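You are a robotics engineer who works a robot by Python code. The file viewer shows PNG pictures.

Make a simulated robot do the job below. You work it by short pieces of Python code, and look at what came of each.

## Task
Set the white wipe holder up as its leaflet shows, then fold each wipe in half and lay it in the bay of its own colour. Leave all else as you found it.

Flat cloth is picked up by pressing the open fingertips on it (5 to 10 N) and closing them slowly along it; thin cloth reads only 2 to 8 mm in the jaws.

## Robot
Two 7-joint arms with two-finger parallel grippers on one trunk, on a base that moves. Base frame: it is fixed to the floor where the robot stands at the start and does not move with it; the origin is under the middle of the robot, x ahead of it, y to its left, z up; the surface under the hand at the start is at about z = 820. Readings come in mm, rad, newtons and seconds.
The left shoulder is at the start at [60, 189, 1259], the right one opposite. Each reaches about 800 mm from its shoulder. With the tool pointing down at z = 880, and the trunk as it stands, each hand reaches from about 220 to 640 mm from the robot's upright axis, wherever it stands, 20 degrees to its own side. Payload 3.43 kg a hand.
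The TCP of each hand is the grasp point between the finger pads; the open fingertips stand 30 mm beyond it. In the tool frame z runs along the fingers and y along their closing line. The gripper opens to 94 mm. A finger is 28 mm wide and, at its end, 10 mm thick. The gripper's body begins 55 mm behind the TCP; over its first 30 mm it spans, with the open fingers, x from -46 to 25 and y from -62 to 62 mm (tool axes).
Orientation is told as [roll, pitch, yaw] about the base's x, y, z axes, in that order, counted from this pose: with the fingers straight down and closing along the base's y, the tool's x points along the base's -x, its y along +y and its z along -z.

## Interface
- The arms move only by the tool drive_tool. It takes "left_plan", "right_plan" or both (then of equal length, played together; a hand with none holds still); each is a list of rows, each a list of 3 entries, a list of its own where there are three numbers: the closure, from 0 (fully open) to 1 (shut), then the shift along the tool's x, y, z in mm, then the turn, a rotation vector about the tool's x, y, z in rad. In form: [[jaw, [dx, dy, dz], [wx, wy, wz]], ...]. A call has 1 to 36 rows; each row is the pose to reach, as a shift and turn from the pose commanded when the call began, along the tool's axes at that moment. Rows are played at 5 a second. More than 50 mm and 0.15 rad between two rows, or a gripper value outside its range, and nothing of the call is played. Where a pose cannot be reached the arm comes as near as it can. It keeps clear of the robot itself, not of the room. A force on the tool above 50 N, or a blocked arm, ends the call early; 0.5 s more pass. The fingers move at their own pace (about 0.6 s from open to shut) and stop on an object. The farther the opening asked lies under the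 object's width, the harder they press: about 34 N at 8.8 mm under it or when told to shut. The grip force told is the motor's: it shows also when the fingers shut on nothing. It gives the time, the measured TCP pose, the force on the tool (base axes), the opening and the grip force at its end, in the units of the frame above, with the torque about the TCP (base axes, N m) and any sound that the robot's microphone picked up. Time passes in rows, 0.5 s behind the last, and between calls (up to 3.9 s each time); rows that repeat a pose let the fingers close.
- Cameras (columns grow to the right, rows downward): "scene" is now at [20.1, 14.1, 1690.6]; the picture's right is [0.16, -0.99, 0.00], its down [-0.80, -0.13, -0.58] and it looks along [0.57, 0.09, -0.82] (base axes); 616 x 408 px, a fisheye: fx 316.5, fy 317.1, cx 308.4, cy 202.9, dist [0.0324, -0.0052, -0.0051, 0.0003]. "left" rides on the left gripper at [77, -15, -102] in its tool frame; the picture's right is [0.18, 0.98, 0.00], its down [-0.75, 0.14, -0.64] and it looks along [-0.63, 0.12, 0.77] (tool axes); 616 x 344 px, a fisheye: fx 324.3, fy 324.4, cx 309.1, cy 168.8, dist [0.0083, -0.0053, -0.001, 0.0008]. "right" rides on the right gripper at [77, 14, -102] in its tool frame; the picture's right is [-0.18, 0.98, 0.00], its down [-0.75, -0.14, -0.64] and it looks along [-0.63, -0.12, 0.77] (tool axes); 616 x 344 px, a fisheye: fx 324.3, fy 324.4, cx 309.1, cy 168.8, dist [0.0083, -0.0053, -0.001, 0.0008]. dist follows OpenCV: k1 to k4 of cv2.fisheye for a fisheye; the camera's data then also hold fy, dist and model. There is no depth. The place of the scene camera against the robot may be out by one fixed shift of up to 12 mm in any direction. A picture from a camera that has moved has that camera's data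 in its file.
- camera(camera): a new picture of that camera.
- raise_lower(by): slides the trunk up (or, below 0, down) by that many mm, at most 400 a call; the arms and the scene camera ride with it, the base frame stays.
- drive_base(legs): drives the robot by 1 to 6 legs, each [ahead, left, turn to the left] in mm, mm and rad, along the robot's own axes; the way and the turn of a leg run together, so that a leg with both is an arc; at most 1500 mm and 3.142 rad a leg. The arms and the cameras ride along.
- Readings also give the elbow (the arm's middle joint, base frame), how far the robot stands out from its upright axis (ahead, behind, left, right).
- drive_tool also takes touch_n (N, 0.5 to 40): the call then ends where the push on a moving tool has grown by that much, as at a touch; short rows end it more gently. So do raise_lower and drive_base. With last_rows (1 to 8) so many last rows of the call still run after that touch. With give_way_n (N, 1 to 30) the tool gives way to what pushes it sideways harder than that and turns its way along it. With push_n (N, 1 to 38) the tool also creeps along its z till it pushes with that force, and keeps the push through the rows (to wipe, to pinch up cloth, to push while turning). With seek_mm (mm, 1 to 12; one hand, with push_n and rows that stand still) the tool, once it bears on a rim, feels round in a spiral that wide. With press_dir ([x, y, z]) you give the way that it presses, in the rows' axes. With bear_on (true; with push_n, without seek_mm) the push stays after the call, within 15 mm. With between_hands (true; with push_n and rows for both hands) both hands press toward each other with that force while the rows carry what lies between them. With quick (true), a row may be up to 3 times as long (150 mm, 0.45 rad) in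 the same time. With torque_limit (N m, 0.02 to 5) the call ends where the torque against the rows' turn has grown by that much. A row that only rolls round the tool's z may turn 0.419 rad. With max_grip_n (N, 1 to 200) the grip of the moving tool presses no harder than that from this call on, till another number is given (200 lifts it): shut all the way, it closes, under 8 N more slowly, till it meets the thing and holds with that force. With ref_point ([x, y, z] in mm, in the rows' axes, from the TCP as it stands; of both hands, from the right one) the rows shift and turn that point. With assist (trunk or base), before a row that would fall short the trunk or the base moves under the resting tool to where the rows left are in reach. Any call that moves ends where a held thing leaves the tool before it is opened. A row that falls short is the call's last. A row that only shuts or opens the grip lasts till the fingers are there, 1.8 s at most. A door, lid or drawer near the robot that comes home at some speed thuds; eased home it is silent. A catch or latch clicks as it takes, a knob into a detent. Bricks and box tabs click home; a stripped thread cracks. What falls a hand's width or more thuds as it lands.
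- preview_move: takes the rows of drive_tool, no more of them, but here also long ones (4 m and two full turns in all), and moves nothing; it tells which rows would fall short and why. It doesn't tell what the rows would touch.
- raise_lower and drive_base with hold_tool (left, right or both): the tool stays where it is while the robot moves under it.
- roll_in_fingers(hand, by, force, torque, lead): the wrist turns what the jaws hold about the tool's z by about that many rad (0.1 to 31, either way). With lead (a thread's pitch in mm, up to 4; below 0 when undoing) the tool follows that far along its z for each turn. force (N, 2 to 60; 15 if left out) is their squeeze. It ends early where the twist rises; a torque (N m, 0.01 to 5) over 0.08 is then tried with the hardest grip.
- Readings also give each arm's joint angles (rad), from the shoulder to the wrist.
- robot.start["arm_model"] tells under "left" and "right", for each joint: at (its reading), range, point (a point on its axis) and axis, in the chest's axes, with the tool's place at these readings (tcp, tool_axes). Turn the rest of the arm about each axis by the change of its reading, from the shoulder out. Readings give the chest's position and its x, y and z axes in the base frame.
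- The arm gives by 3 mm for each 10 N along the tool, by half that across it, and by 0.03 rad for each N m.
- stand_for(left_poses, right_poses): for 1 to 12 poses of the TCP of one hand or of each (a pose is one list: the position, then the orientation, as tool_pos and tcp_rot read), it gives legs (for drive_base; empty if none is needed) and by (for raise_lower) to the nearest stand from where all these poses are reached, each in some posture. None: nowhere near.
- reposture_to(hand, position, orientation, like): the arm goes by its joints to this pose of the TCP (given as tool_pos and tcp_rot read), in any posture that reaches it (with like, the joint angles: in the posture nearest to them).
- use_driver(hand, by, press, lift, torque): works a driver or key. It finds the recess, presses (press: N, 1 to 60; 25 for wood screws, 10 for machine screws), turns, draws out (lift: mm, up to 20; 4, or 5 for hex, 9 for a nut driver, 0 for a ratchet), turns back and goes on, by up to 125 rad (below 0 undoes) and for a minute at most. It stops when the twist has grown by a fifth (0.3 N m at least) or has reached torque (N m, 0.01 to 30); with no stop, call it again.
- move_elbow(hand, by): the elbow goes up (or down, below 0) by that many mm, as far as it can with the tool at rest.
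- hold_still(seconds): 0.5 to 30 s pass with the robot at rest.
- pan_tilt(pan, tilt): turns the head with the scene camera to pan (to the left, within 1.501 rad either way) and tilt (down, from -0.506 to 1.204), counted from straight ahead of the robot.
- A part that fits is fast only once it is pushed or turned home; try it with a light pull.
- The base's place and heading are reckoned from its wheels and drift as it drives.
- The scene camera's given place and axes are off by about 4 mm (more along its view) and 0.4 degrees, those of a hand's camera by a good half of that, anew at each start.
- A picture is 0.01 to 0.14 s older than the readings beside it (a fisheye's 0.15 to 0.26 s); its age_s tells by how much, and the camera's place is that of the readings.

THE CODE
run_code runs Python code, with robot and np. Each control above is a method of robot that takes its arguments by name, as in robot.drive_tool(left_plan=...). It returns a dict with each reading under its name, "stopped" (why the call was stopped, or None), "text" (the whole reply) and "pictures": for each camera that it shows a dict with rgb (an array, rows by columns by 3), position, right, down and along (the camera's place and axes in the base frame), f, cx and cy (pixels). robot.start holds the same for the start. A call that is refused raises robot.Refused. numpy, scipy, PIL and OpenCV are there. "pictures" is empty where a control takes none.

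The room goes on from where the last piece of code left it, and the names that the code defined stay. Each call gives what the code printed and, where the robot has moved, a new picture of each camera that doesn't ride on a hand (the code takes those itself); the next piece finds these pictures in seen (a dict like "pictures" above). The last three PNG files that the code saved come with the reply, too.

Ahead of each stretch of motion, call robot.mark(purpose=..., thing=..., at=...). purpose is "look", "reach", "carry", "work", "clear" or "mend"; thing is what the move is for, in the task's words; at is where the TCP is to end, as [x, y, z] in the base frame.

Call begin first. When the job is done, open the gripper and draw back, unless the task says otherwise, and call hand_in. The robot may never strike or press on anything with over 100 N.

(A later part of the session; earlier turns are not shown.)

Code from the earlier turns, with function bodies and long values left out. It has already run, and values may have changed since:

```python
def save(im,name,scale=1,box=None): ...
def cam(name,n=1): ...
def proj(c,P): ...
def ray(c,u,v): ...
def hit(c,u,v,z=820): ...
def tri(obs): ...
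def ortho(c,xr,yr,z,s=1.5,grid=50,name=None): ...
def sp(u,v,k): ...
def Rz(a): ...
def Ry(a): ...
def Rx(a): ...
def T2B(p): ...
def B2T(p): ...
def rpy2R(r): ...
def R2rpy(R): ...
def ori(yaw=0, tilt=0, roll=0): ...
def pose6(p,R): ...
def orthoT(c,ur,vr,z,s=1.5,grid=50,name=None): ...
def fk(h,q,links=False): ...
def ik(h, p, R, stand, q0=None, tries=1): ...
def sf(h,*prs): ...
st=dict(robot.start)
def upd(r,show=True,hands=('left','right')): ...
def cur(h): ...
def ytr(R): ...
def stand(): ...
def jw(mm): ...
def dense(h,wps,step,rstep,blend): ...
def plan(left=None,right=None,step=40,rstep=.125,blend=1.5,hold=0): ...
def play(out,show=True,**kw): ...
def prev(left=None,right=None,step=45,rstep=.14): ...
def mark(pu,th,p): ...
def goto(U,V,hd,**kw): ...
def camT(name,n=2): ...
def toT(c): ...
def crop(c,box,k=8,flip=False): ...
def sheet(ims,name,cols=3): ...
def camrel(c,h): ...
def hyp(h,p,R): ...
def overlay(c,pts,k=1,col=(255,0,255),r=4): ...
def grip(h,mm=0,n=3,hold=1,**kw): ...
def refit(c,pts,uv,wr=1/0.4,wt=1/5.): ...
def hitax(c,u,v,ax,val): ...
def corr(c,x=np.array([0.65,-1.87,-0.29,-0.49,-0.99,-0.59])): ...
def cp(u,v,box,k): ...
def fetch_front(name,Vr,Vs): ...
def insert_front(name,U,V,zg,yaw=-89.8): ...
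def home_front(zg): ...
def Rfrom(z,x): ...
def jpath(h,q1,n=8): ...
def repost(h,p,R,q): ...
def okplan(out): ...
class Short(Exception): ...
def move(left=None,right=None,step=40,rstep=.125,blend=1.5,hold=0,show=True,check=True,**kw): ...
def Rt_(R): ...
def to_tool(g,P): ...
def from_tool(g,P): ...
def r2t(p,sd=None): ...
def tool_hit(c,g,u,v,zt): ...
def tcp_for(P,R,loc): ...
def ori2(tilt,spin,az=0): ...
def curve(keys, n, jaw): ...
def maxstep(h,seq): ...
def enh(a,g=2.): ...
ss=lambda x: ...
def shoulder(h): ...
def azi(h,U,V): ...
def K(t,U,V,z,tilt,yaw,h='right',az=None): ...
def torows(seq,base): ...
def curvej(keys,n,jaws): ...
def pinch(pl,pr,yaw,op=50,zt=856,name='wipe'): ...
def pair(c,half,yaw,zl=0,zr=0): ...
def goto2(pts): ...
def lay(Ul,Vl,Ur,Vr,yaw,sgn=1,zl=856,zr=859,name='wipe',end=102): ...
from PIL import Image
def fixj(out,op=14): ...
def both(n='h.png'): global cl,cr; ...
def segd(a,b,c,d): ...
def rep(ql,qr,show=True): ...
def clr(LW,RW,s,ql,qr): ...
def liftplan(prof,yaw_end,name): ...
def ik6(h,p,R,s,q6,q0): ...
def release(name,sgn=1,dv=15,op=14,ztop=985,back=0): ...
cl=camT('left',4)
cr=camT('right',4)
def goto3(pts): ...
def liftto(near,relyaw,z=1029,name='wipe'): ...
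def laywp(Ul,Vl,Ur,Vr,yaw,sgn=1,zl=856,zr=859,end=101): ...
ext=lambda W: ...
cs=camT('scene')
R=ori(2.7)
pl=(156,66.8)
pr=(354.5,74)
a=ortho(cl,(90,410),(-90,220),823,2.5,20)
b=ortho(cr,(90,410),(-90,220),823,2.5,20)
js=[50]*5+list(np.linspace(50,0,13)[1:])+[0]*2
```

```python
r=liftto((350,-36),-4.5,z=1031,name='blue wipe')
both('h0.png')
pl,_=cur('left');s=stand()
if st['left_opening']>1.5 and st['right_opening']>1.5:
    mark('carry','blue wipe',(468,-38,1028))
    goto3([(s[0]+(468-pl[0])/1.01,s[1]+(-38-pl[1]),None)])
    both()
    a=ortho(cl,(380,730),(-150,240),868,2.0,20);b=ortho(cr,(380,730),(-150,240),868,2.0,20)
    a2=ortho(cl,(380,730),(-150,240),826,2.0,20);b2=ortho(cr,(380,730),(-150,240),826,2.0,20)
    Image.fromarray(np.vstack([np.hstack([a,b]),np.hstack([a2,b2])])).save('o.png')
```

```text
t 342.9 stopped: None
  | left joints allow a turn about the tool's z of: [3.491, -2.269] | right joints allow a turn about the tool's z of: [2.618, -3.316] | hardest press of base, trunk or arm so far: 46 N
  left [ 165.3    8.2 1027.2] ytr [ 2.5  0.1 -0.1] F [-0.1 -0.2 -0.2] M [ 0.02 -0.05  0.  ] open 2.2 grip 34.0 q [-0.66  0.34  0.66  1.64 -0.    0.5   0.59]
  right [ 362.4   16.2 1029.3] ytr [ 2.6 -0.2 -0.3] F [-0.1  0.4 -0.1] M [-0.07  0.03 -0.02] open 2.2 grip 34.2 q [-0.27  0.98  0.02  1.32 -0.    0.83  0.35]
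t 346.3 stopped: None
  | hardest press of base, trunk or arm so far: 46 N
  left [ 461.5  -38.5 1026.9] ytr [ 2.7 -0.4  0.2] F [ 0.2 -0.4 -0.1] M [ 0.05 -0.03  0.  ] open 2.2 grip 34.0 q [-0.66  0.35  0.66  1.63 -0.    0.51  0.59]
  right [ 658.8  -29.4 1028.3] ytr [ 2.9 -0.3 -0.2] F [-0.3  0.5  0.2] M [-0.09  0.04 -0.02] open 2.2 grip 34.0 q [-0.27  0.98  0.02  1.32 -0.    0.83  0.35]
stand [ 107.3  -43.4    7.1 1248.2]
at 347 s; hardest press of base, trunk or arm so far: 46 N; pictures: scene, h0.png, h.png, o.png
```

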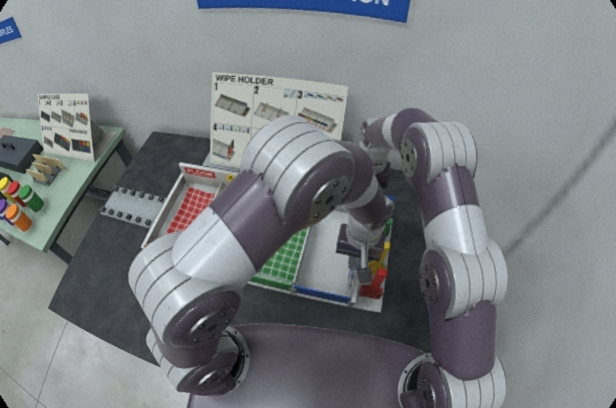

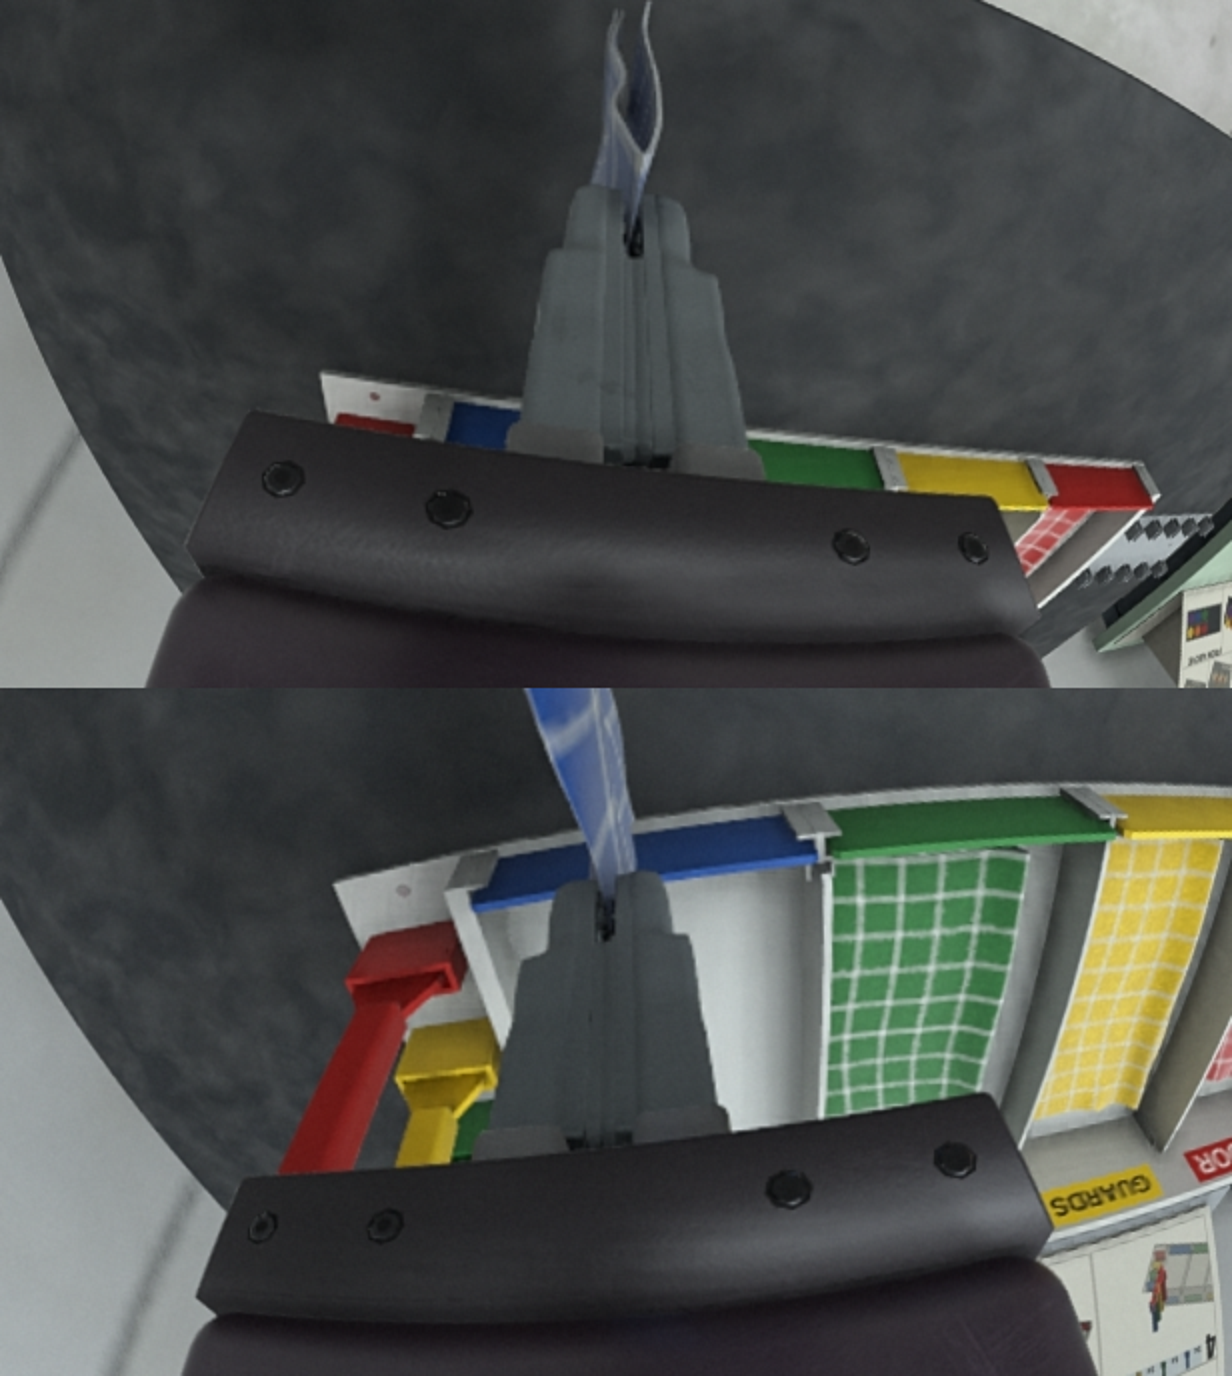

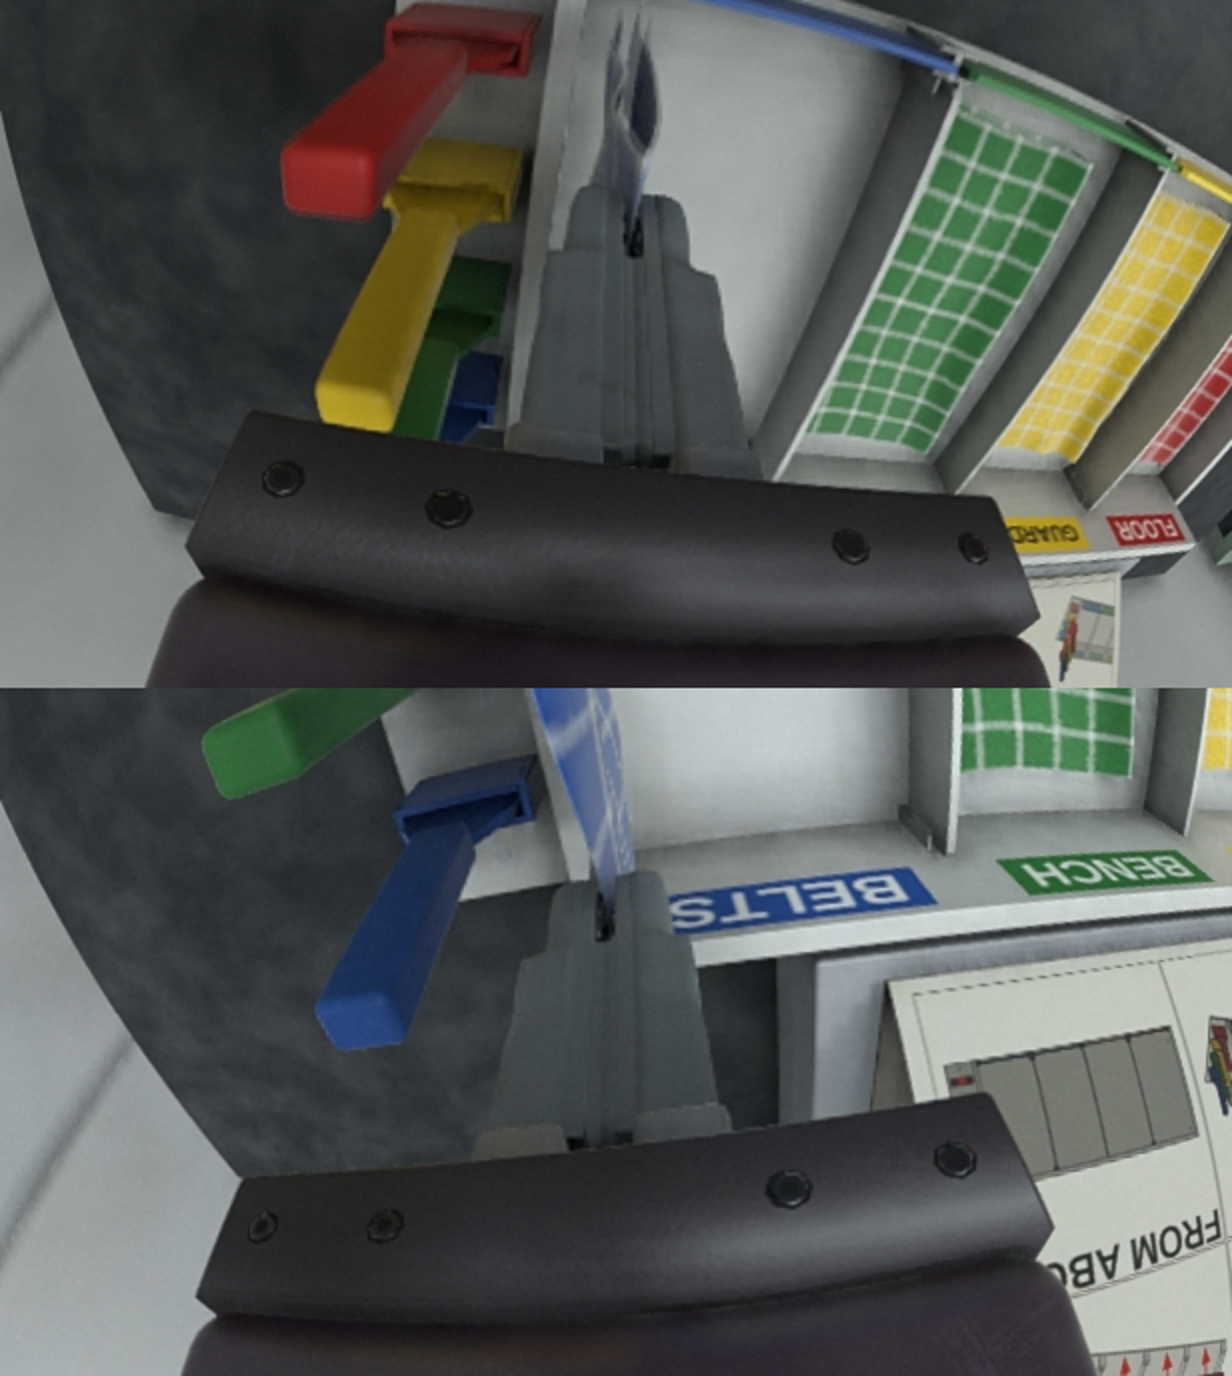

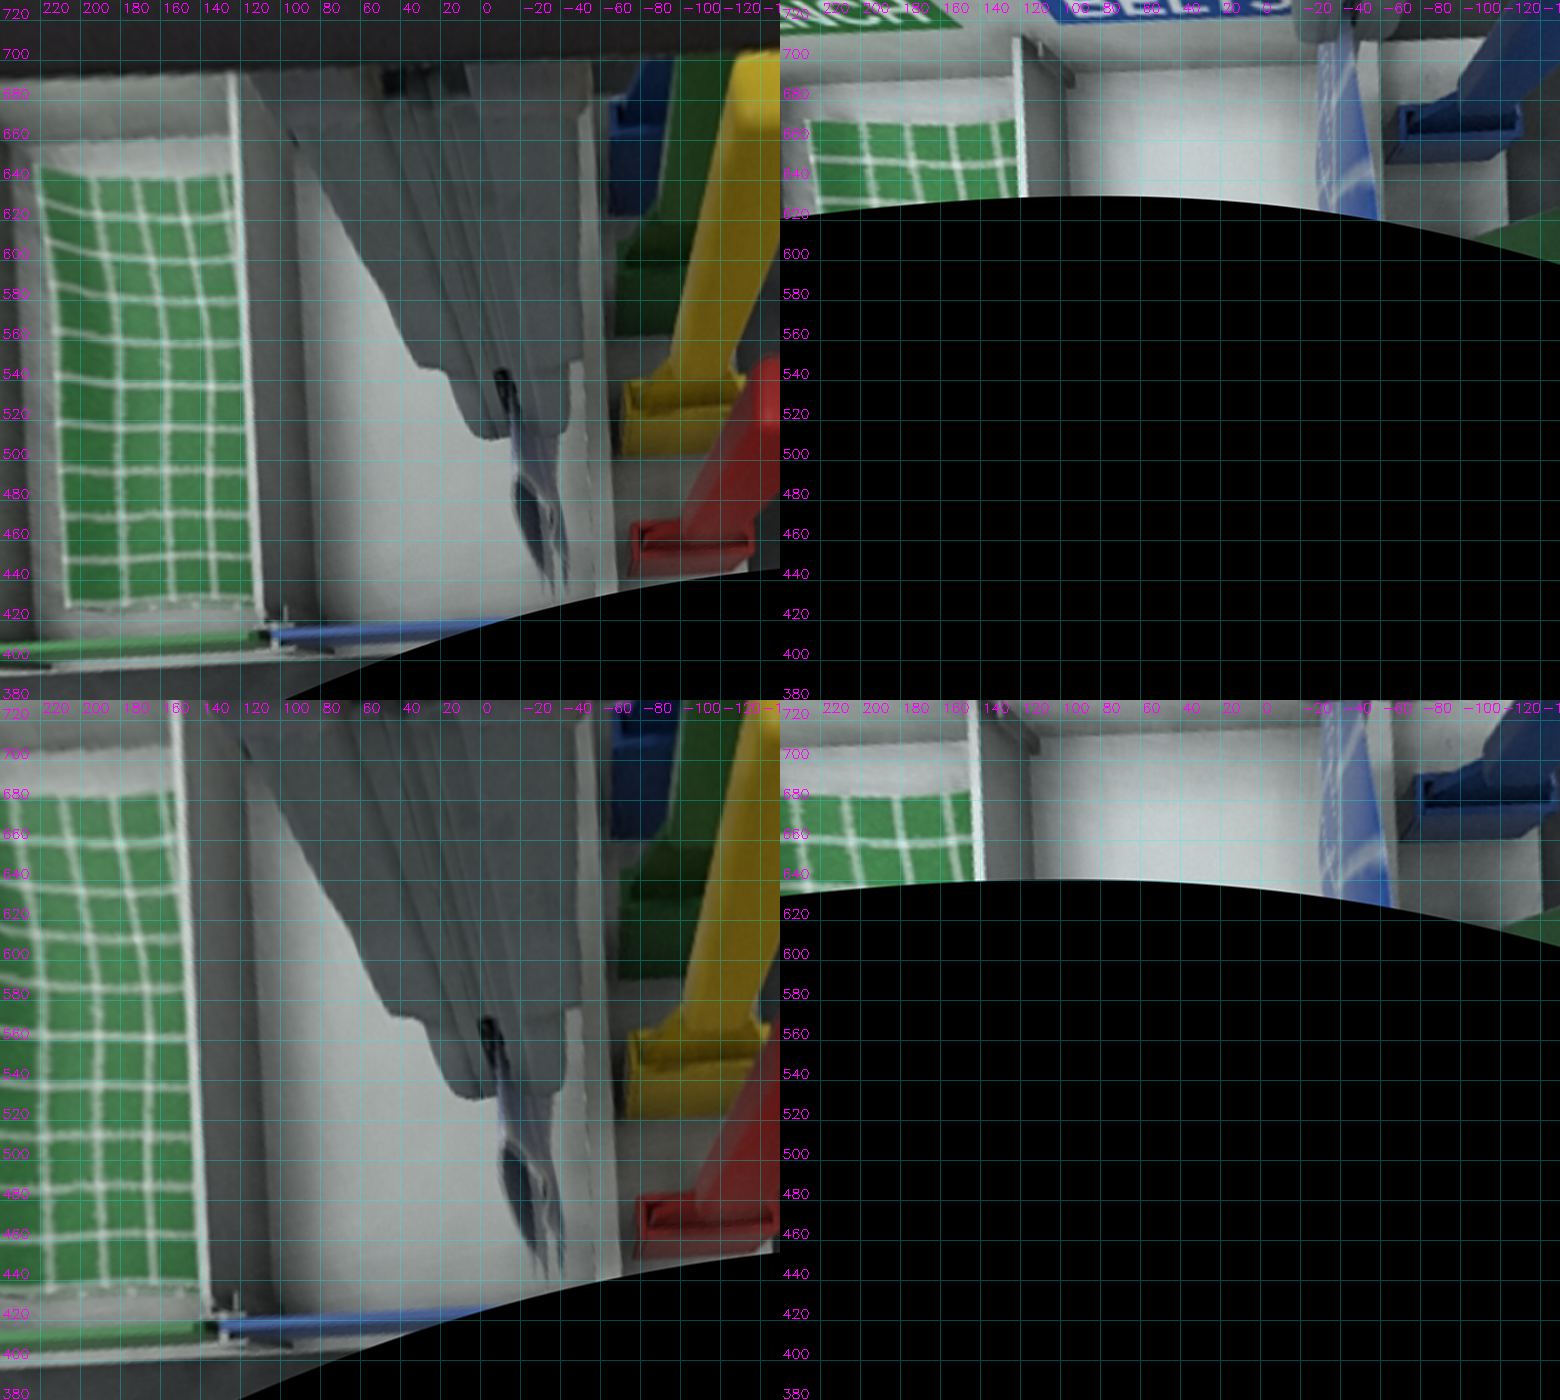

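```python
for n,c,pts in(('L',cl,[(284,150),(376,158),(368,218),(290,210),(318,385),(394,398),(388,430)]),('R',cr,[(203,738-688),(290,722-688),(303,772-688),(318,1005-688),(392,992-688),(405,1038-688)])):
    for u,v in pts: print(n,(u,v),np.round(hit(c,*sp(u,v,2),1006),1),np.round(hit(c,*sp(u,v,2),1012),1))
LW,RW=laywp(469.3,-39,666.6,-31,2.5)
o2=plan(LW+ext(LW),RW+ext(RW),blend=1.2);print(len(o2['left']),okplan(o2))
for a,b in zip(o2['left'][:12],o2['right']): print(np.round(a[0][1:]+[-62,55],1),np.round(b[0][1:]+[-62,55],1))
```

```text
L (284, 150) [ 449.4 -117.  1006. ] [ 446.3 -114.1 1012. ]
L (376, 158) [ 448.1  -94.8 1006. ] [ 445.1  -93.  1012. ]
L (368, 218) [ 463.5  -96.2 1006. ] [ 459.7  -94.3 1012. ]
L (290, 210) [ 464.7 -116.  1006. ] [ 460.9 -113.2 1012. ]
L (318, 385) [ 521.3 -112.3 1006. ] [ 514.8 -109.6 1012. ]
L (394, 398) [ 520.6  -89.2 1006. ] [ 514.   -87.6 1012. ]
L (388, 430) [ 535.   -91.2 1006. ] [ 527.7  -89.6 1012. ]
R (203, 50) [ 590.9 -111.2 1006. ] [ 590.4 -106.7 1012. ]
R (290, 34) [ 594.2  -88.5 1006. ] [ 593.5  -85.1 1012. ]
R (303, 84) [ 605.6  -89.2 1006. ] [ 604.4  -85.8 1012. ]
R (318, 317) [ 666.  -110.3 1006. ] [ 661.9 -105.8 1012. ]
R (392, 304) [ 665.1  -87.5 1006. ] [ 661.1  -84.1 1012. ]
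R (405, 350) [ 680.3  -89.3 1006. ] [ 675.5  -85.9 1012. ]
22 True
[-100.6 1072.2] [ -91.9 1073.7]
[-100.9 1051.3] [ -92.8 1053.2]
[-101.  1034.7] [ -93.  1036.8]
[ -99.5 1020.6] [ -91.2 1023. ]
[ -92.  1011.9] [ -83.6 1014.6]
[ -83.  1004.7] [ -74.6 1007.4]
[-74.  997.4] [ -65.6 1000.1]
[-65.1 990. ] [-56.8 992.7]
[-56.7 982.1] [-48.4 984.8]
[-48.3 974. ] [-40.  976.8]
[-40.1 965.9] [-31.9 968.6]
[-32.3 957.3] [-24.1 960.1]
at 347 s; hardest press of base, trunk or arm so far: 46 N; pictures: scene
```

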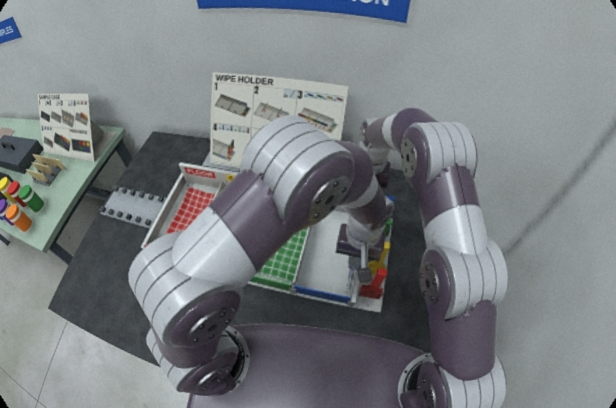

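```python
prof=[(0,140,25),(1,114,16),(15,102,12),(35,83,12),(60,57,12),(85,28,12),(101,8,10)]
yaw=2.5;R=ori(yaw);sn=np.sin(np.radians(yaw))
LW=[((469.3-x*sn,-38+x,856+h),R,0,v) for x,h,v in prof];RW=[((666.6-x*sn,-30+x,859+h),R,0,v) for x,h,v in prof]
out=plan(LW,RW,blend=1.2)
dl=min(np.hypot(a[0][1]-62+94,a[0][2]+55-1006) for a in out['left']);dr=min(np.hypot(a[0][1]-62+87,a[0][2]+55-1008) for a in out['right']);print(dl,dr)
o2=plan(LW+ext(LW),RW+ext(RW),blend=1.2)
if okplan(o2) and min(dl,dr)>9:
    mark('carry','blue wipe',LW[-1][0]);r=play(out)
    print(rep(st['left_joint angles'],st['right_joint angles'],False));both()
```

```text
11.129957829717291 12.57941521916248
t 350.8 stopped: None
  | left joints allow a turn about the tool's z of: [3.316, -5.411] | right joints allow a turn about the tool's z of: [2.443, -3.491] | hardest press of base, trunk or arm so far: 46 N
  left [463.9  64.3 864.3] ytr [ 2.7  0.3 -0.1] F [0.1 0.2 1.4] M [ 0.01 -0.02 -0.01] open 2.2 grip 34.2 q [-0.39  0.72  0.84  1.47 -0.02  0.11  0.33]
  right [661.   72.2 867.8] ytr [ 2.4 -0.  -0.2] F [-0.1  0.6  2. ] M [-0.07  0.03 -0.01] open 2.6 grip 33.7 q [-0.44  1.62 -0.08  0.68 -0.    0.92  0.53]
108.39364007637435
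at 351 s; hardest press of base, trunk or arm so far: 46 N; pictures: scene, h.png
```

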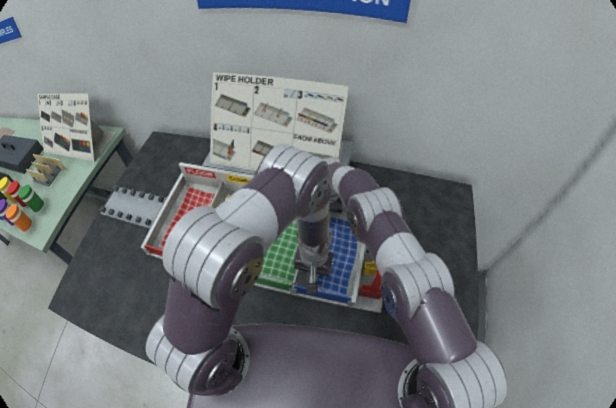

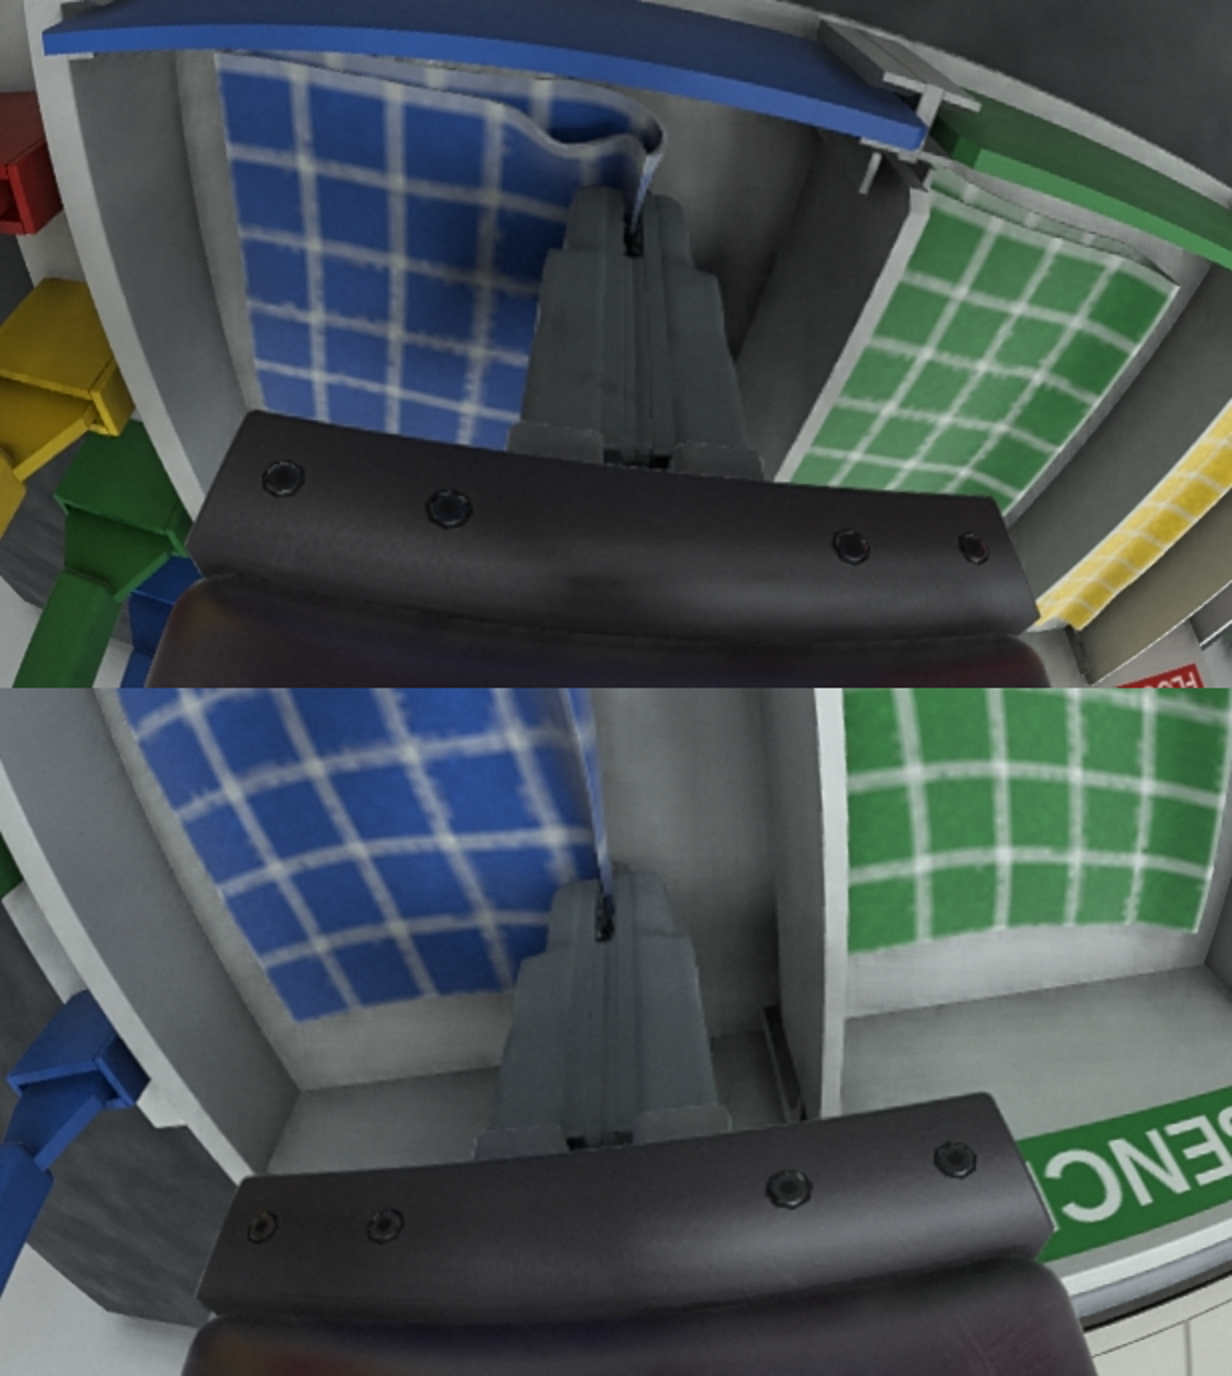

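```python
out=release('blue wipe',dv=12,back=20,ztop=1000)
if okplan(out):
    r=play(out);both()
    print(rep(st['left_joint angles'],st['right_joint angles'],False))
    a=ortho(cl,(380,730),(-100,290),828,2.0,20);b=ortho(cr,(380,730),(-100,290),828,2.0,20)
    Image.fromarray(np.hstack([a,b])).save('o.png')
```

```text
t 358.7 stopped: None
  | left joints allow a turn about the tool's z of: [3.316, -2.618] | right joints allow a turn about the tool's z of: [2.443, -3.491] | hardest press of base, trunk or arm so far: 46 N
  left [ 464.5   55.8 1000.3] ytr [ 2.7 -0.  -0.2] F [-0.4 -0.3  0. ] M [ 0.04 -0.03  0.  ] open 49.6 grip 0.0 q [-0.41  0.32  0.73  1.73  0.01  0.35  0.32]
  right [661.5  63.5 999.7] ytr [2.4 0.3 0. ] F [-0.3  0.3  0.1] M [-0.05 -0.03 -0.01] open 49.6 grip 0.1 q [-0.43  1.21 -0.03  1.01 -0.    0.95  0.51]
123.95381294010566
at 359 s; hardest press of base, trunk or arm so far: 46 N; pictures: scene, h.png, o.png
```

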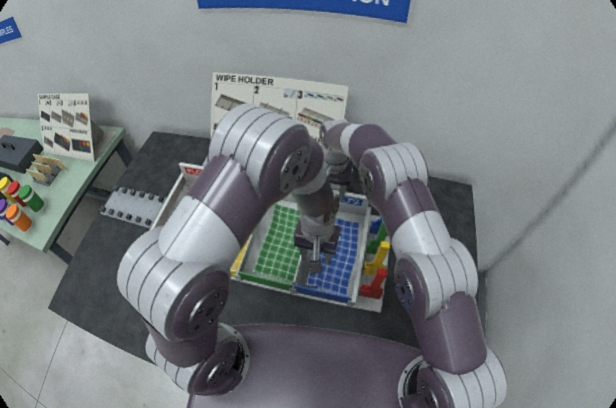

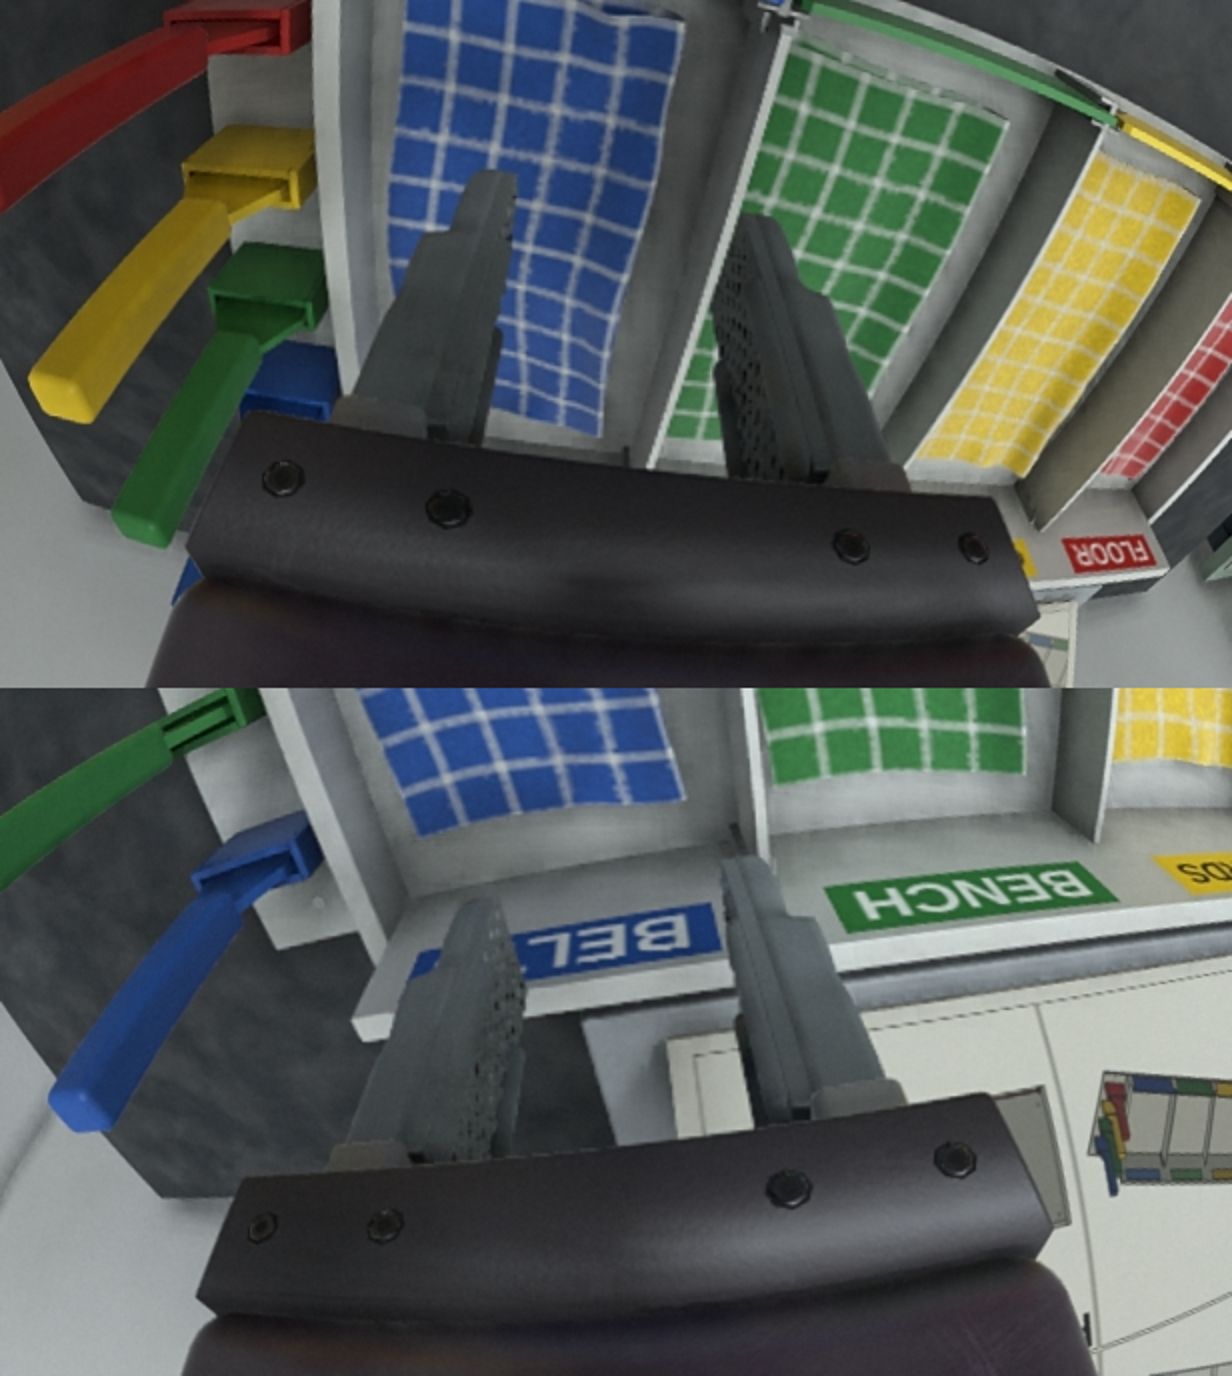

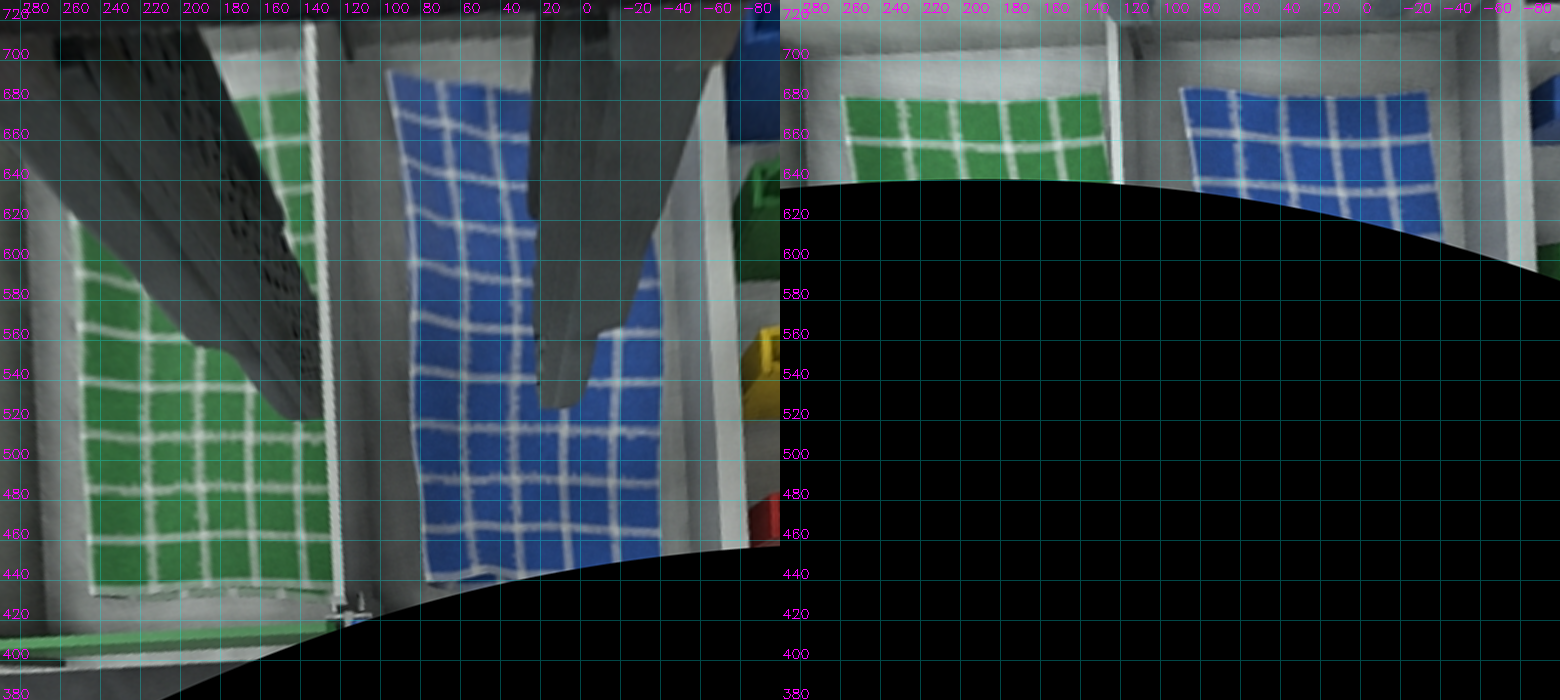

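```python
mark('clear','wipe holder',(150,190,1000))
goto3([(-205,95,None)])
s=stand();Rh=Rz(np.radians(s[2]));P=lambda a,l,z:np.r_[s[:2],0]+Rh@np.array([a,l,z])
R=ori(s[2])
LW=[(P(400,330,1000),R,94)];RW=[(P(400,-260,1000),R,94)]
print(LW[0][0],RW[0][0])
out=plan(LW,RW,step=40);print(okplan(out),len(out['left']))
cs=camT('scene');both()
```

```text
t 361.1 stopped: None
  | hardest press of base, trunk or arm so far: 46 N
  left [150.7 195.8 999.4] ytr [ 2.9 -0.2 -0.2] F [-0.3 -0.4  0. ] M [ 0.06 -0.03  0.  ] open 49.6 grip 0.0 q [-0.41  0.33  0.73  1.73  0.01  0.36  0.32]
  right [347.3 203.5 998. ] ytr [2.6 0.1 0. ] F [ 0.3 -0.2 -0.1] M [-0.    0.04 -0.01] open 49.6 grip 0.0 q [-0.43  1.21 -0.03  1.01 -0.    0.95  0.51]
stand [-210.    89.5    7.2 1248.2]
[ 145.71076614  466.75484894 1000.        ] [ 219.26598998 -118.64213521 1000.        ]
True 11
at 361 s; hardest press of base, trunk or arm so far: 46 N; pictures: scene, h.png
```

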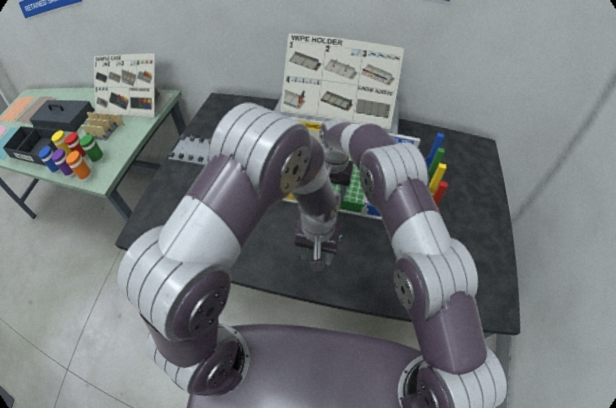

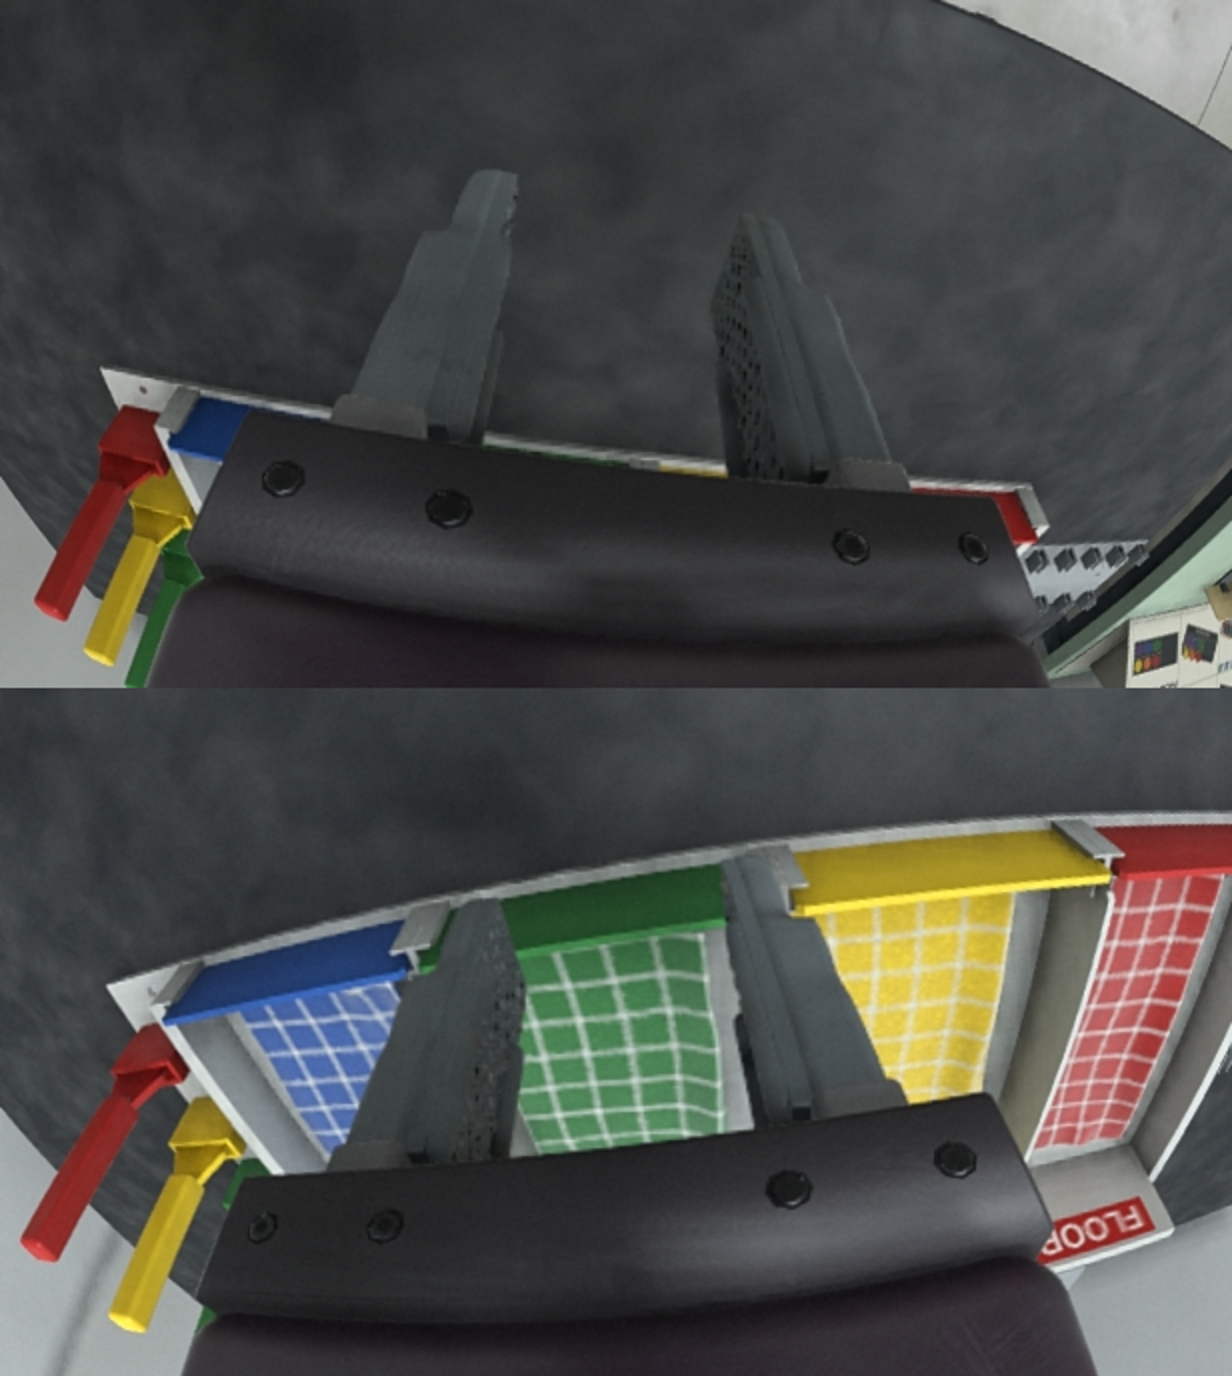

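```python
mark('clear','wipe holder',LW[0][0])
r=play(out)
cs=camT('scene',4)
Image.fromarray(cs['rgb']).crop((150,20,500,260)).resize((1400,960),Image.LANCZOS).save('s.png')
ortho(cs,(340,780),(-200,680),830,1.6,0,'o2.png')
```

```text
t 363.8 stopped: None
  | left joints allow a turn about the tool's z of: [2.618, -3.316] | right joints allow a turn about the tool's z of: [3.142, -2.793] | hardest press of base, trunk or arm so far: 46 N
  left [ 144.2  467.  1000.2] ytr [ 7.   0.3 -0. ] F [-0.4 -0.3  0.1] M [ 0.04 -0.05  0.02] open 92.9 grip 0.0 q [ 0.39  0.4   0.68  1.64  0.01  0.42 -0.4 ]
  right [ 217.  -118.4 1001.1] ytr [ 7.  -0.  -0.1] F [0.  0.2 0.3] M [-0.03  0.01 -0.01] open 92.9 grip 0.1 q [ 0.22  0.55  0.35  1.94 -0.    0.3  -0.22]
at 364 s; hardest press of base, trunk or arm so far: 46 N; pictures: scene, s.png, o2.png
```

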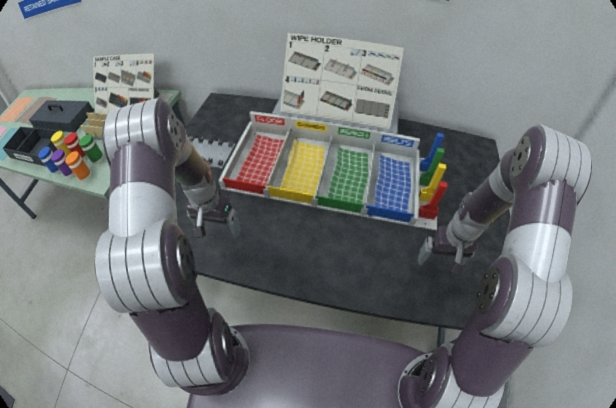

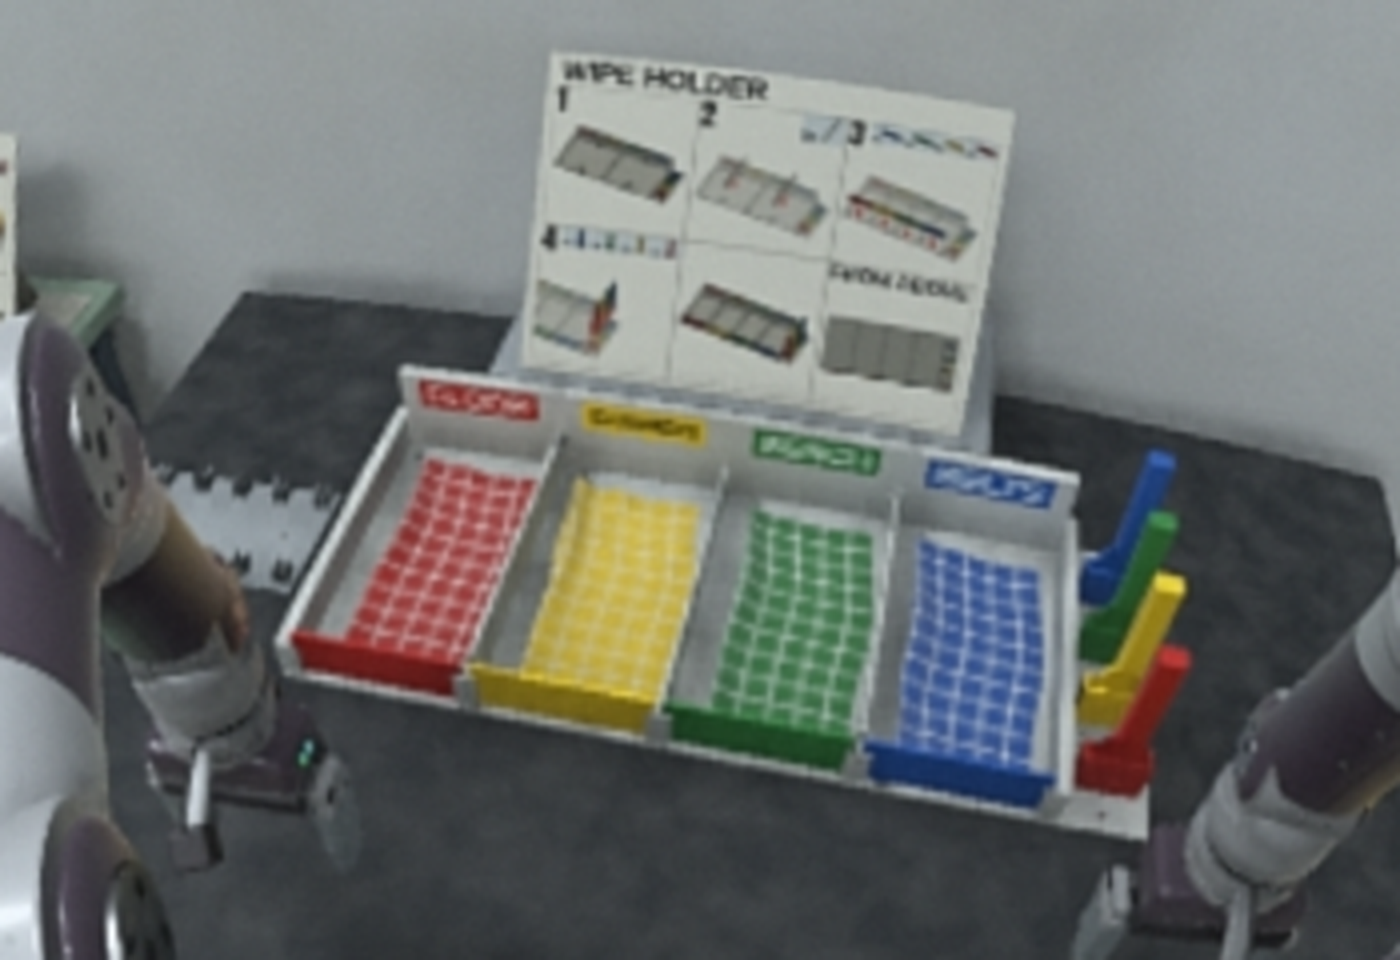

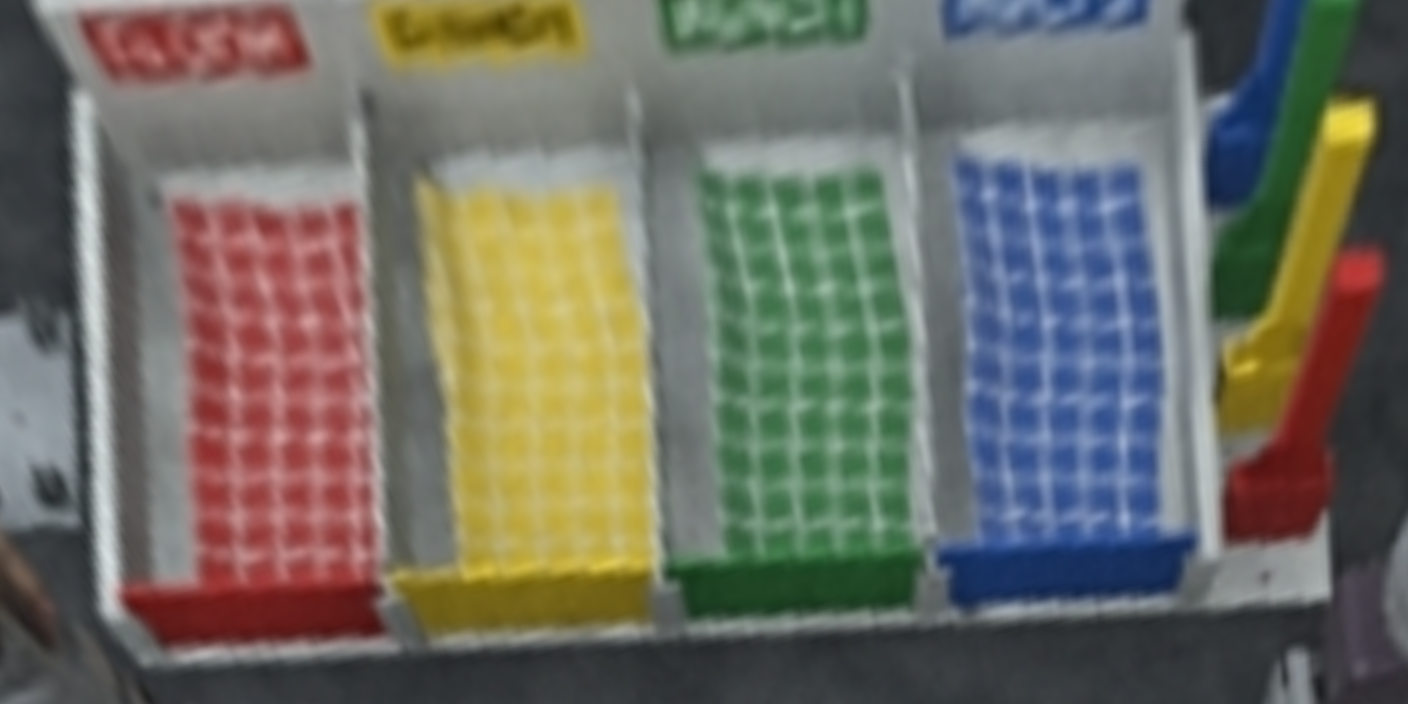

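Request:
hand_in()

```text
Handed in.
```

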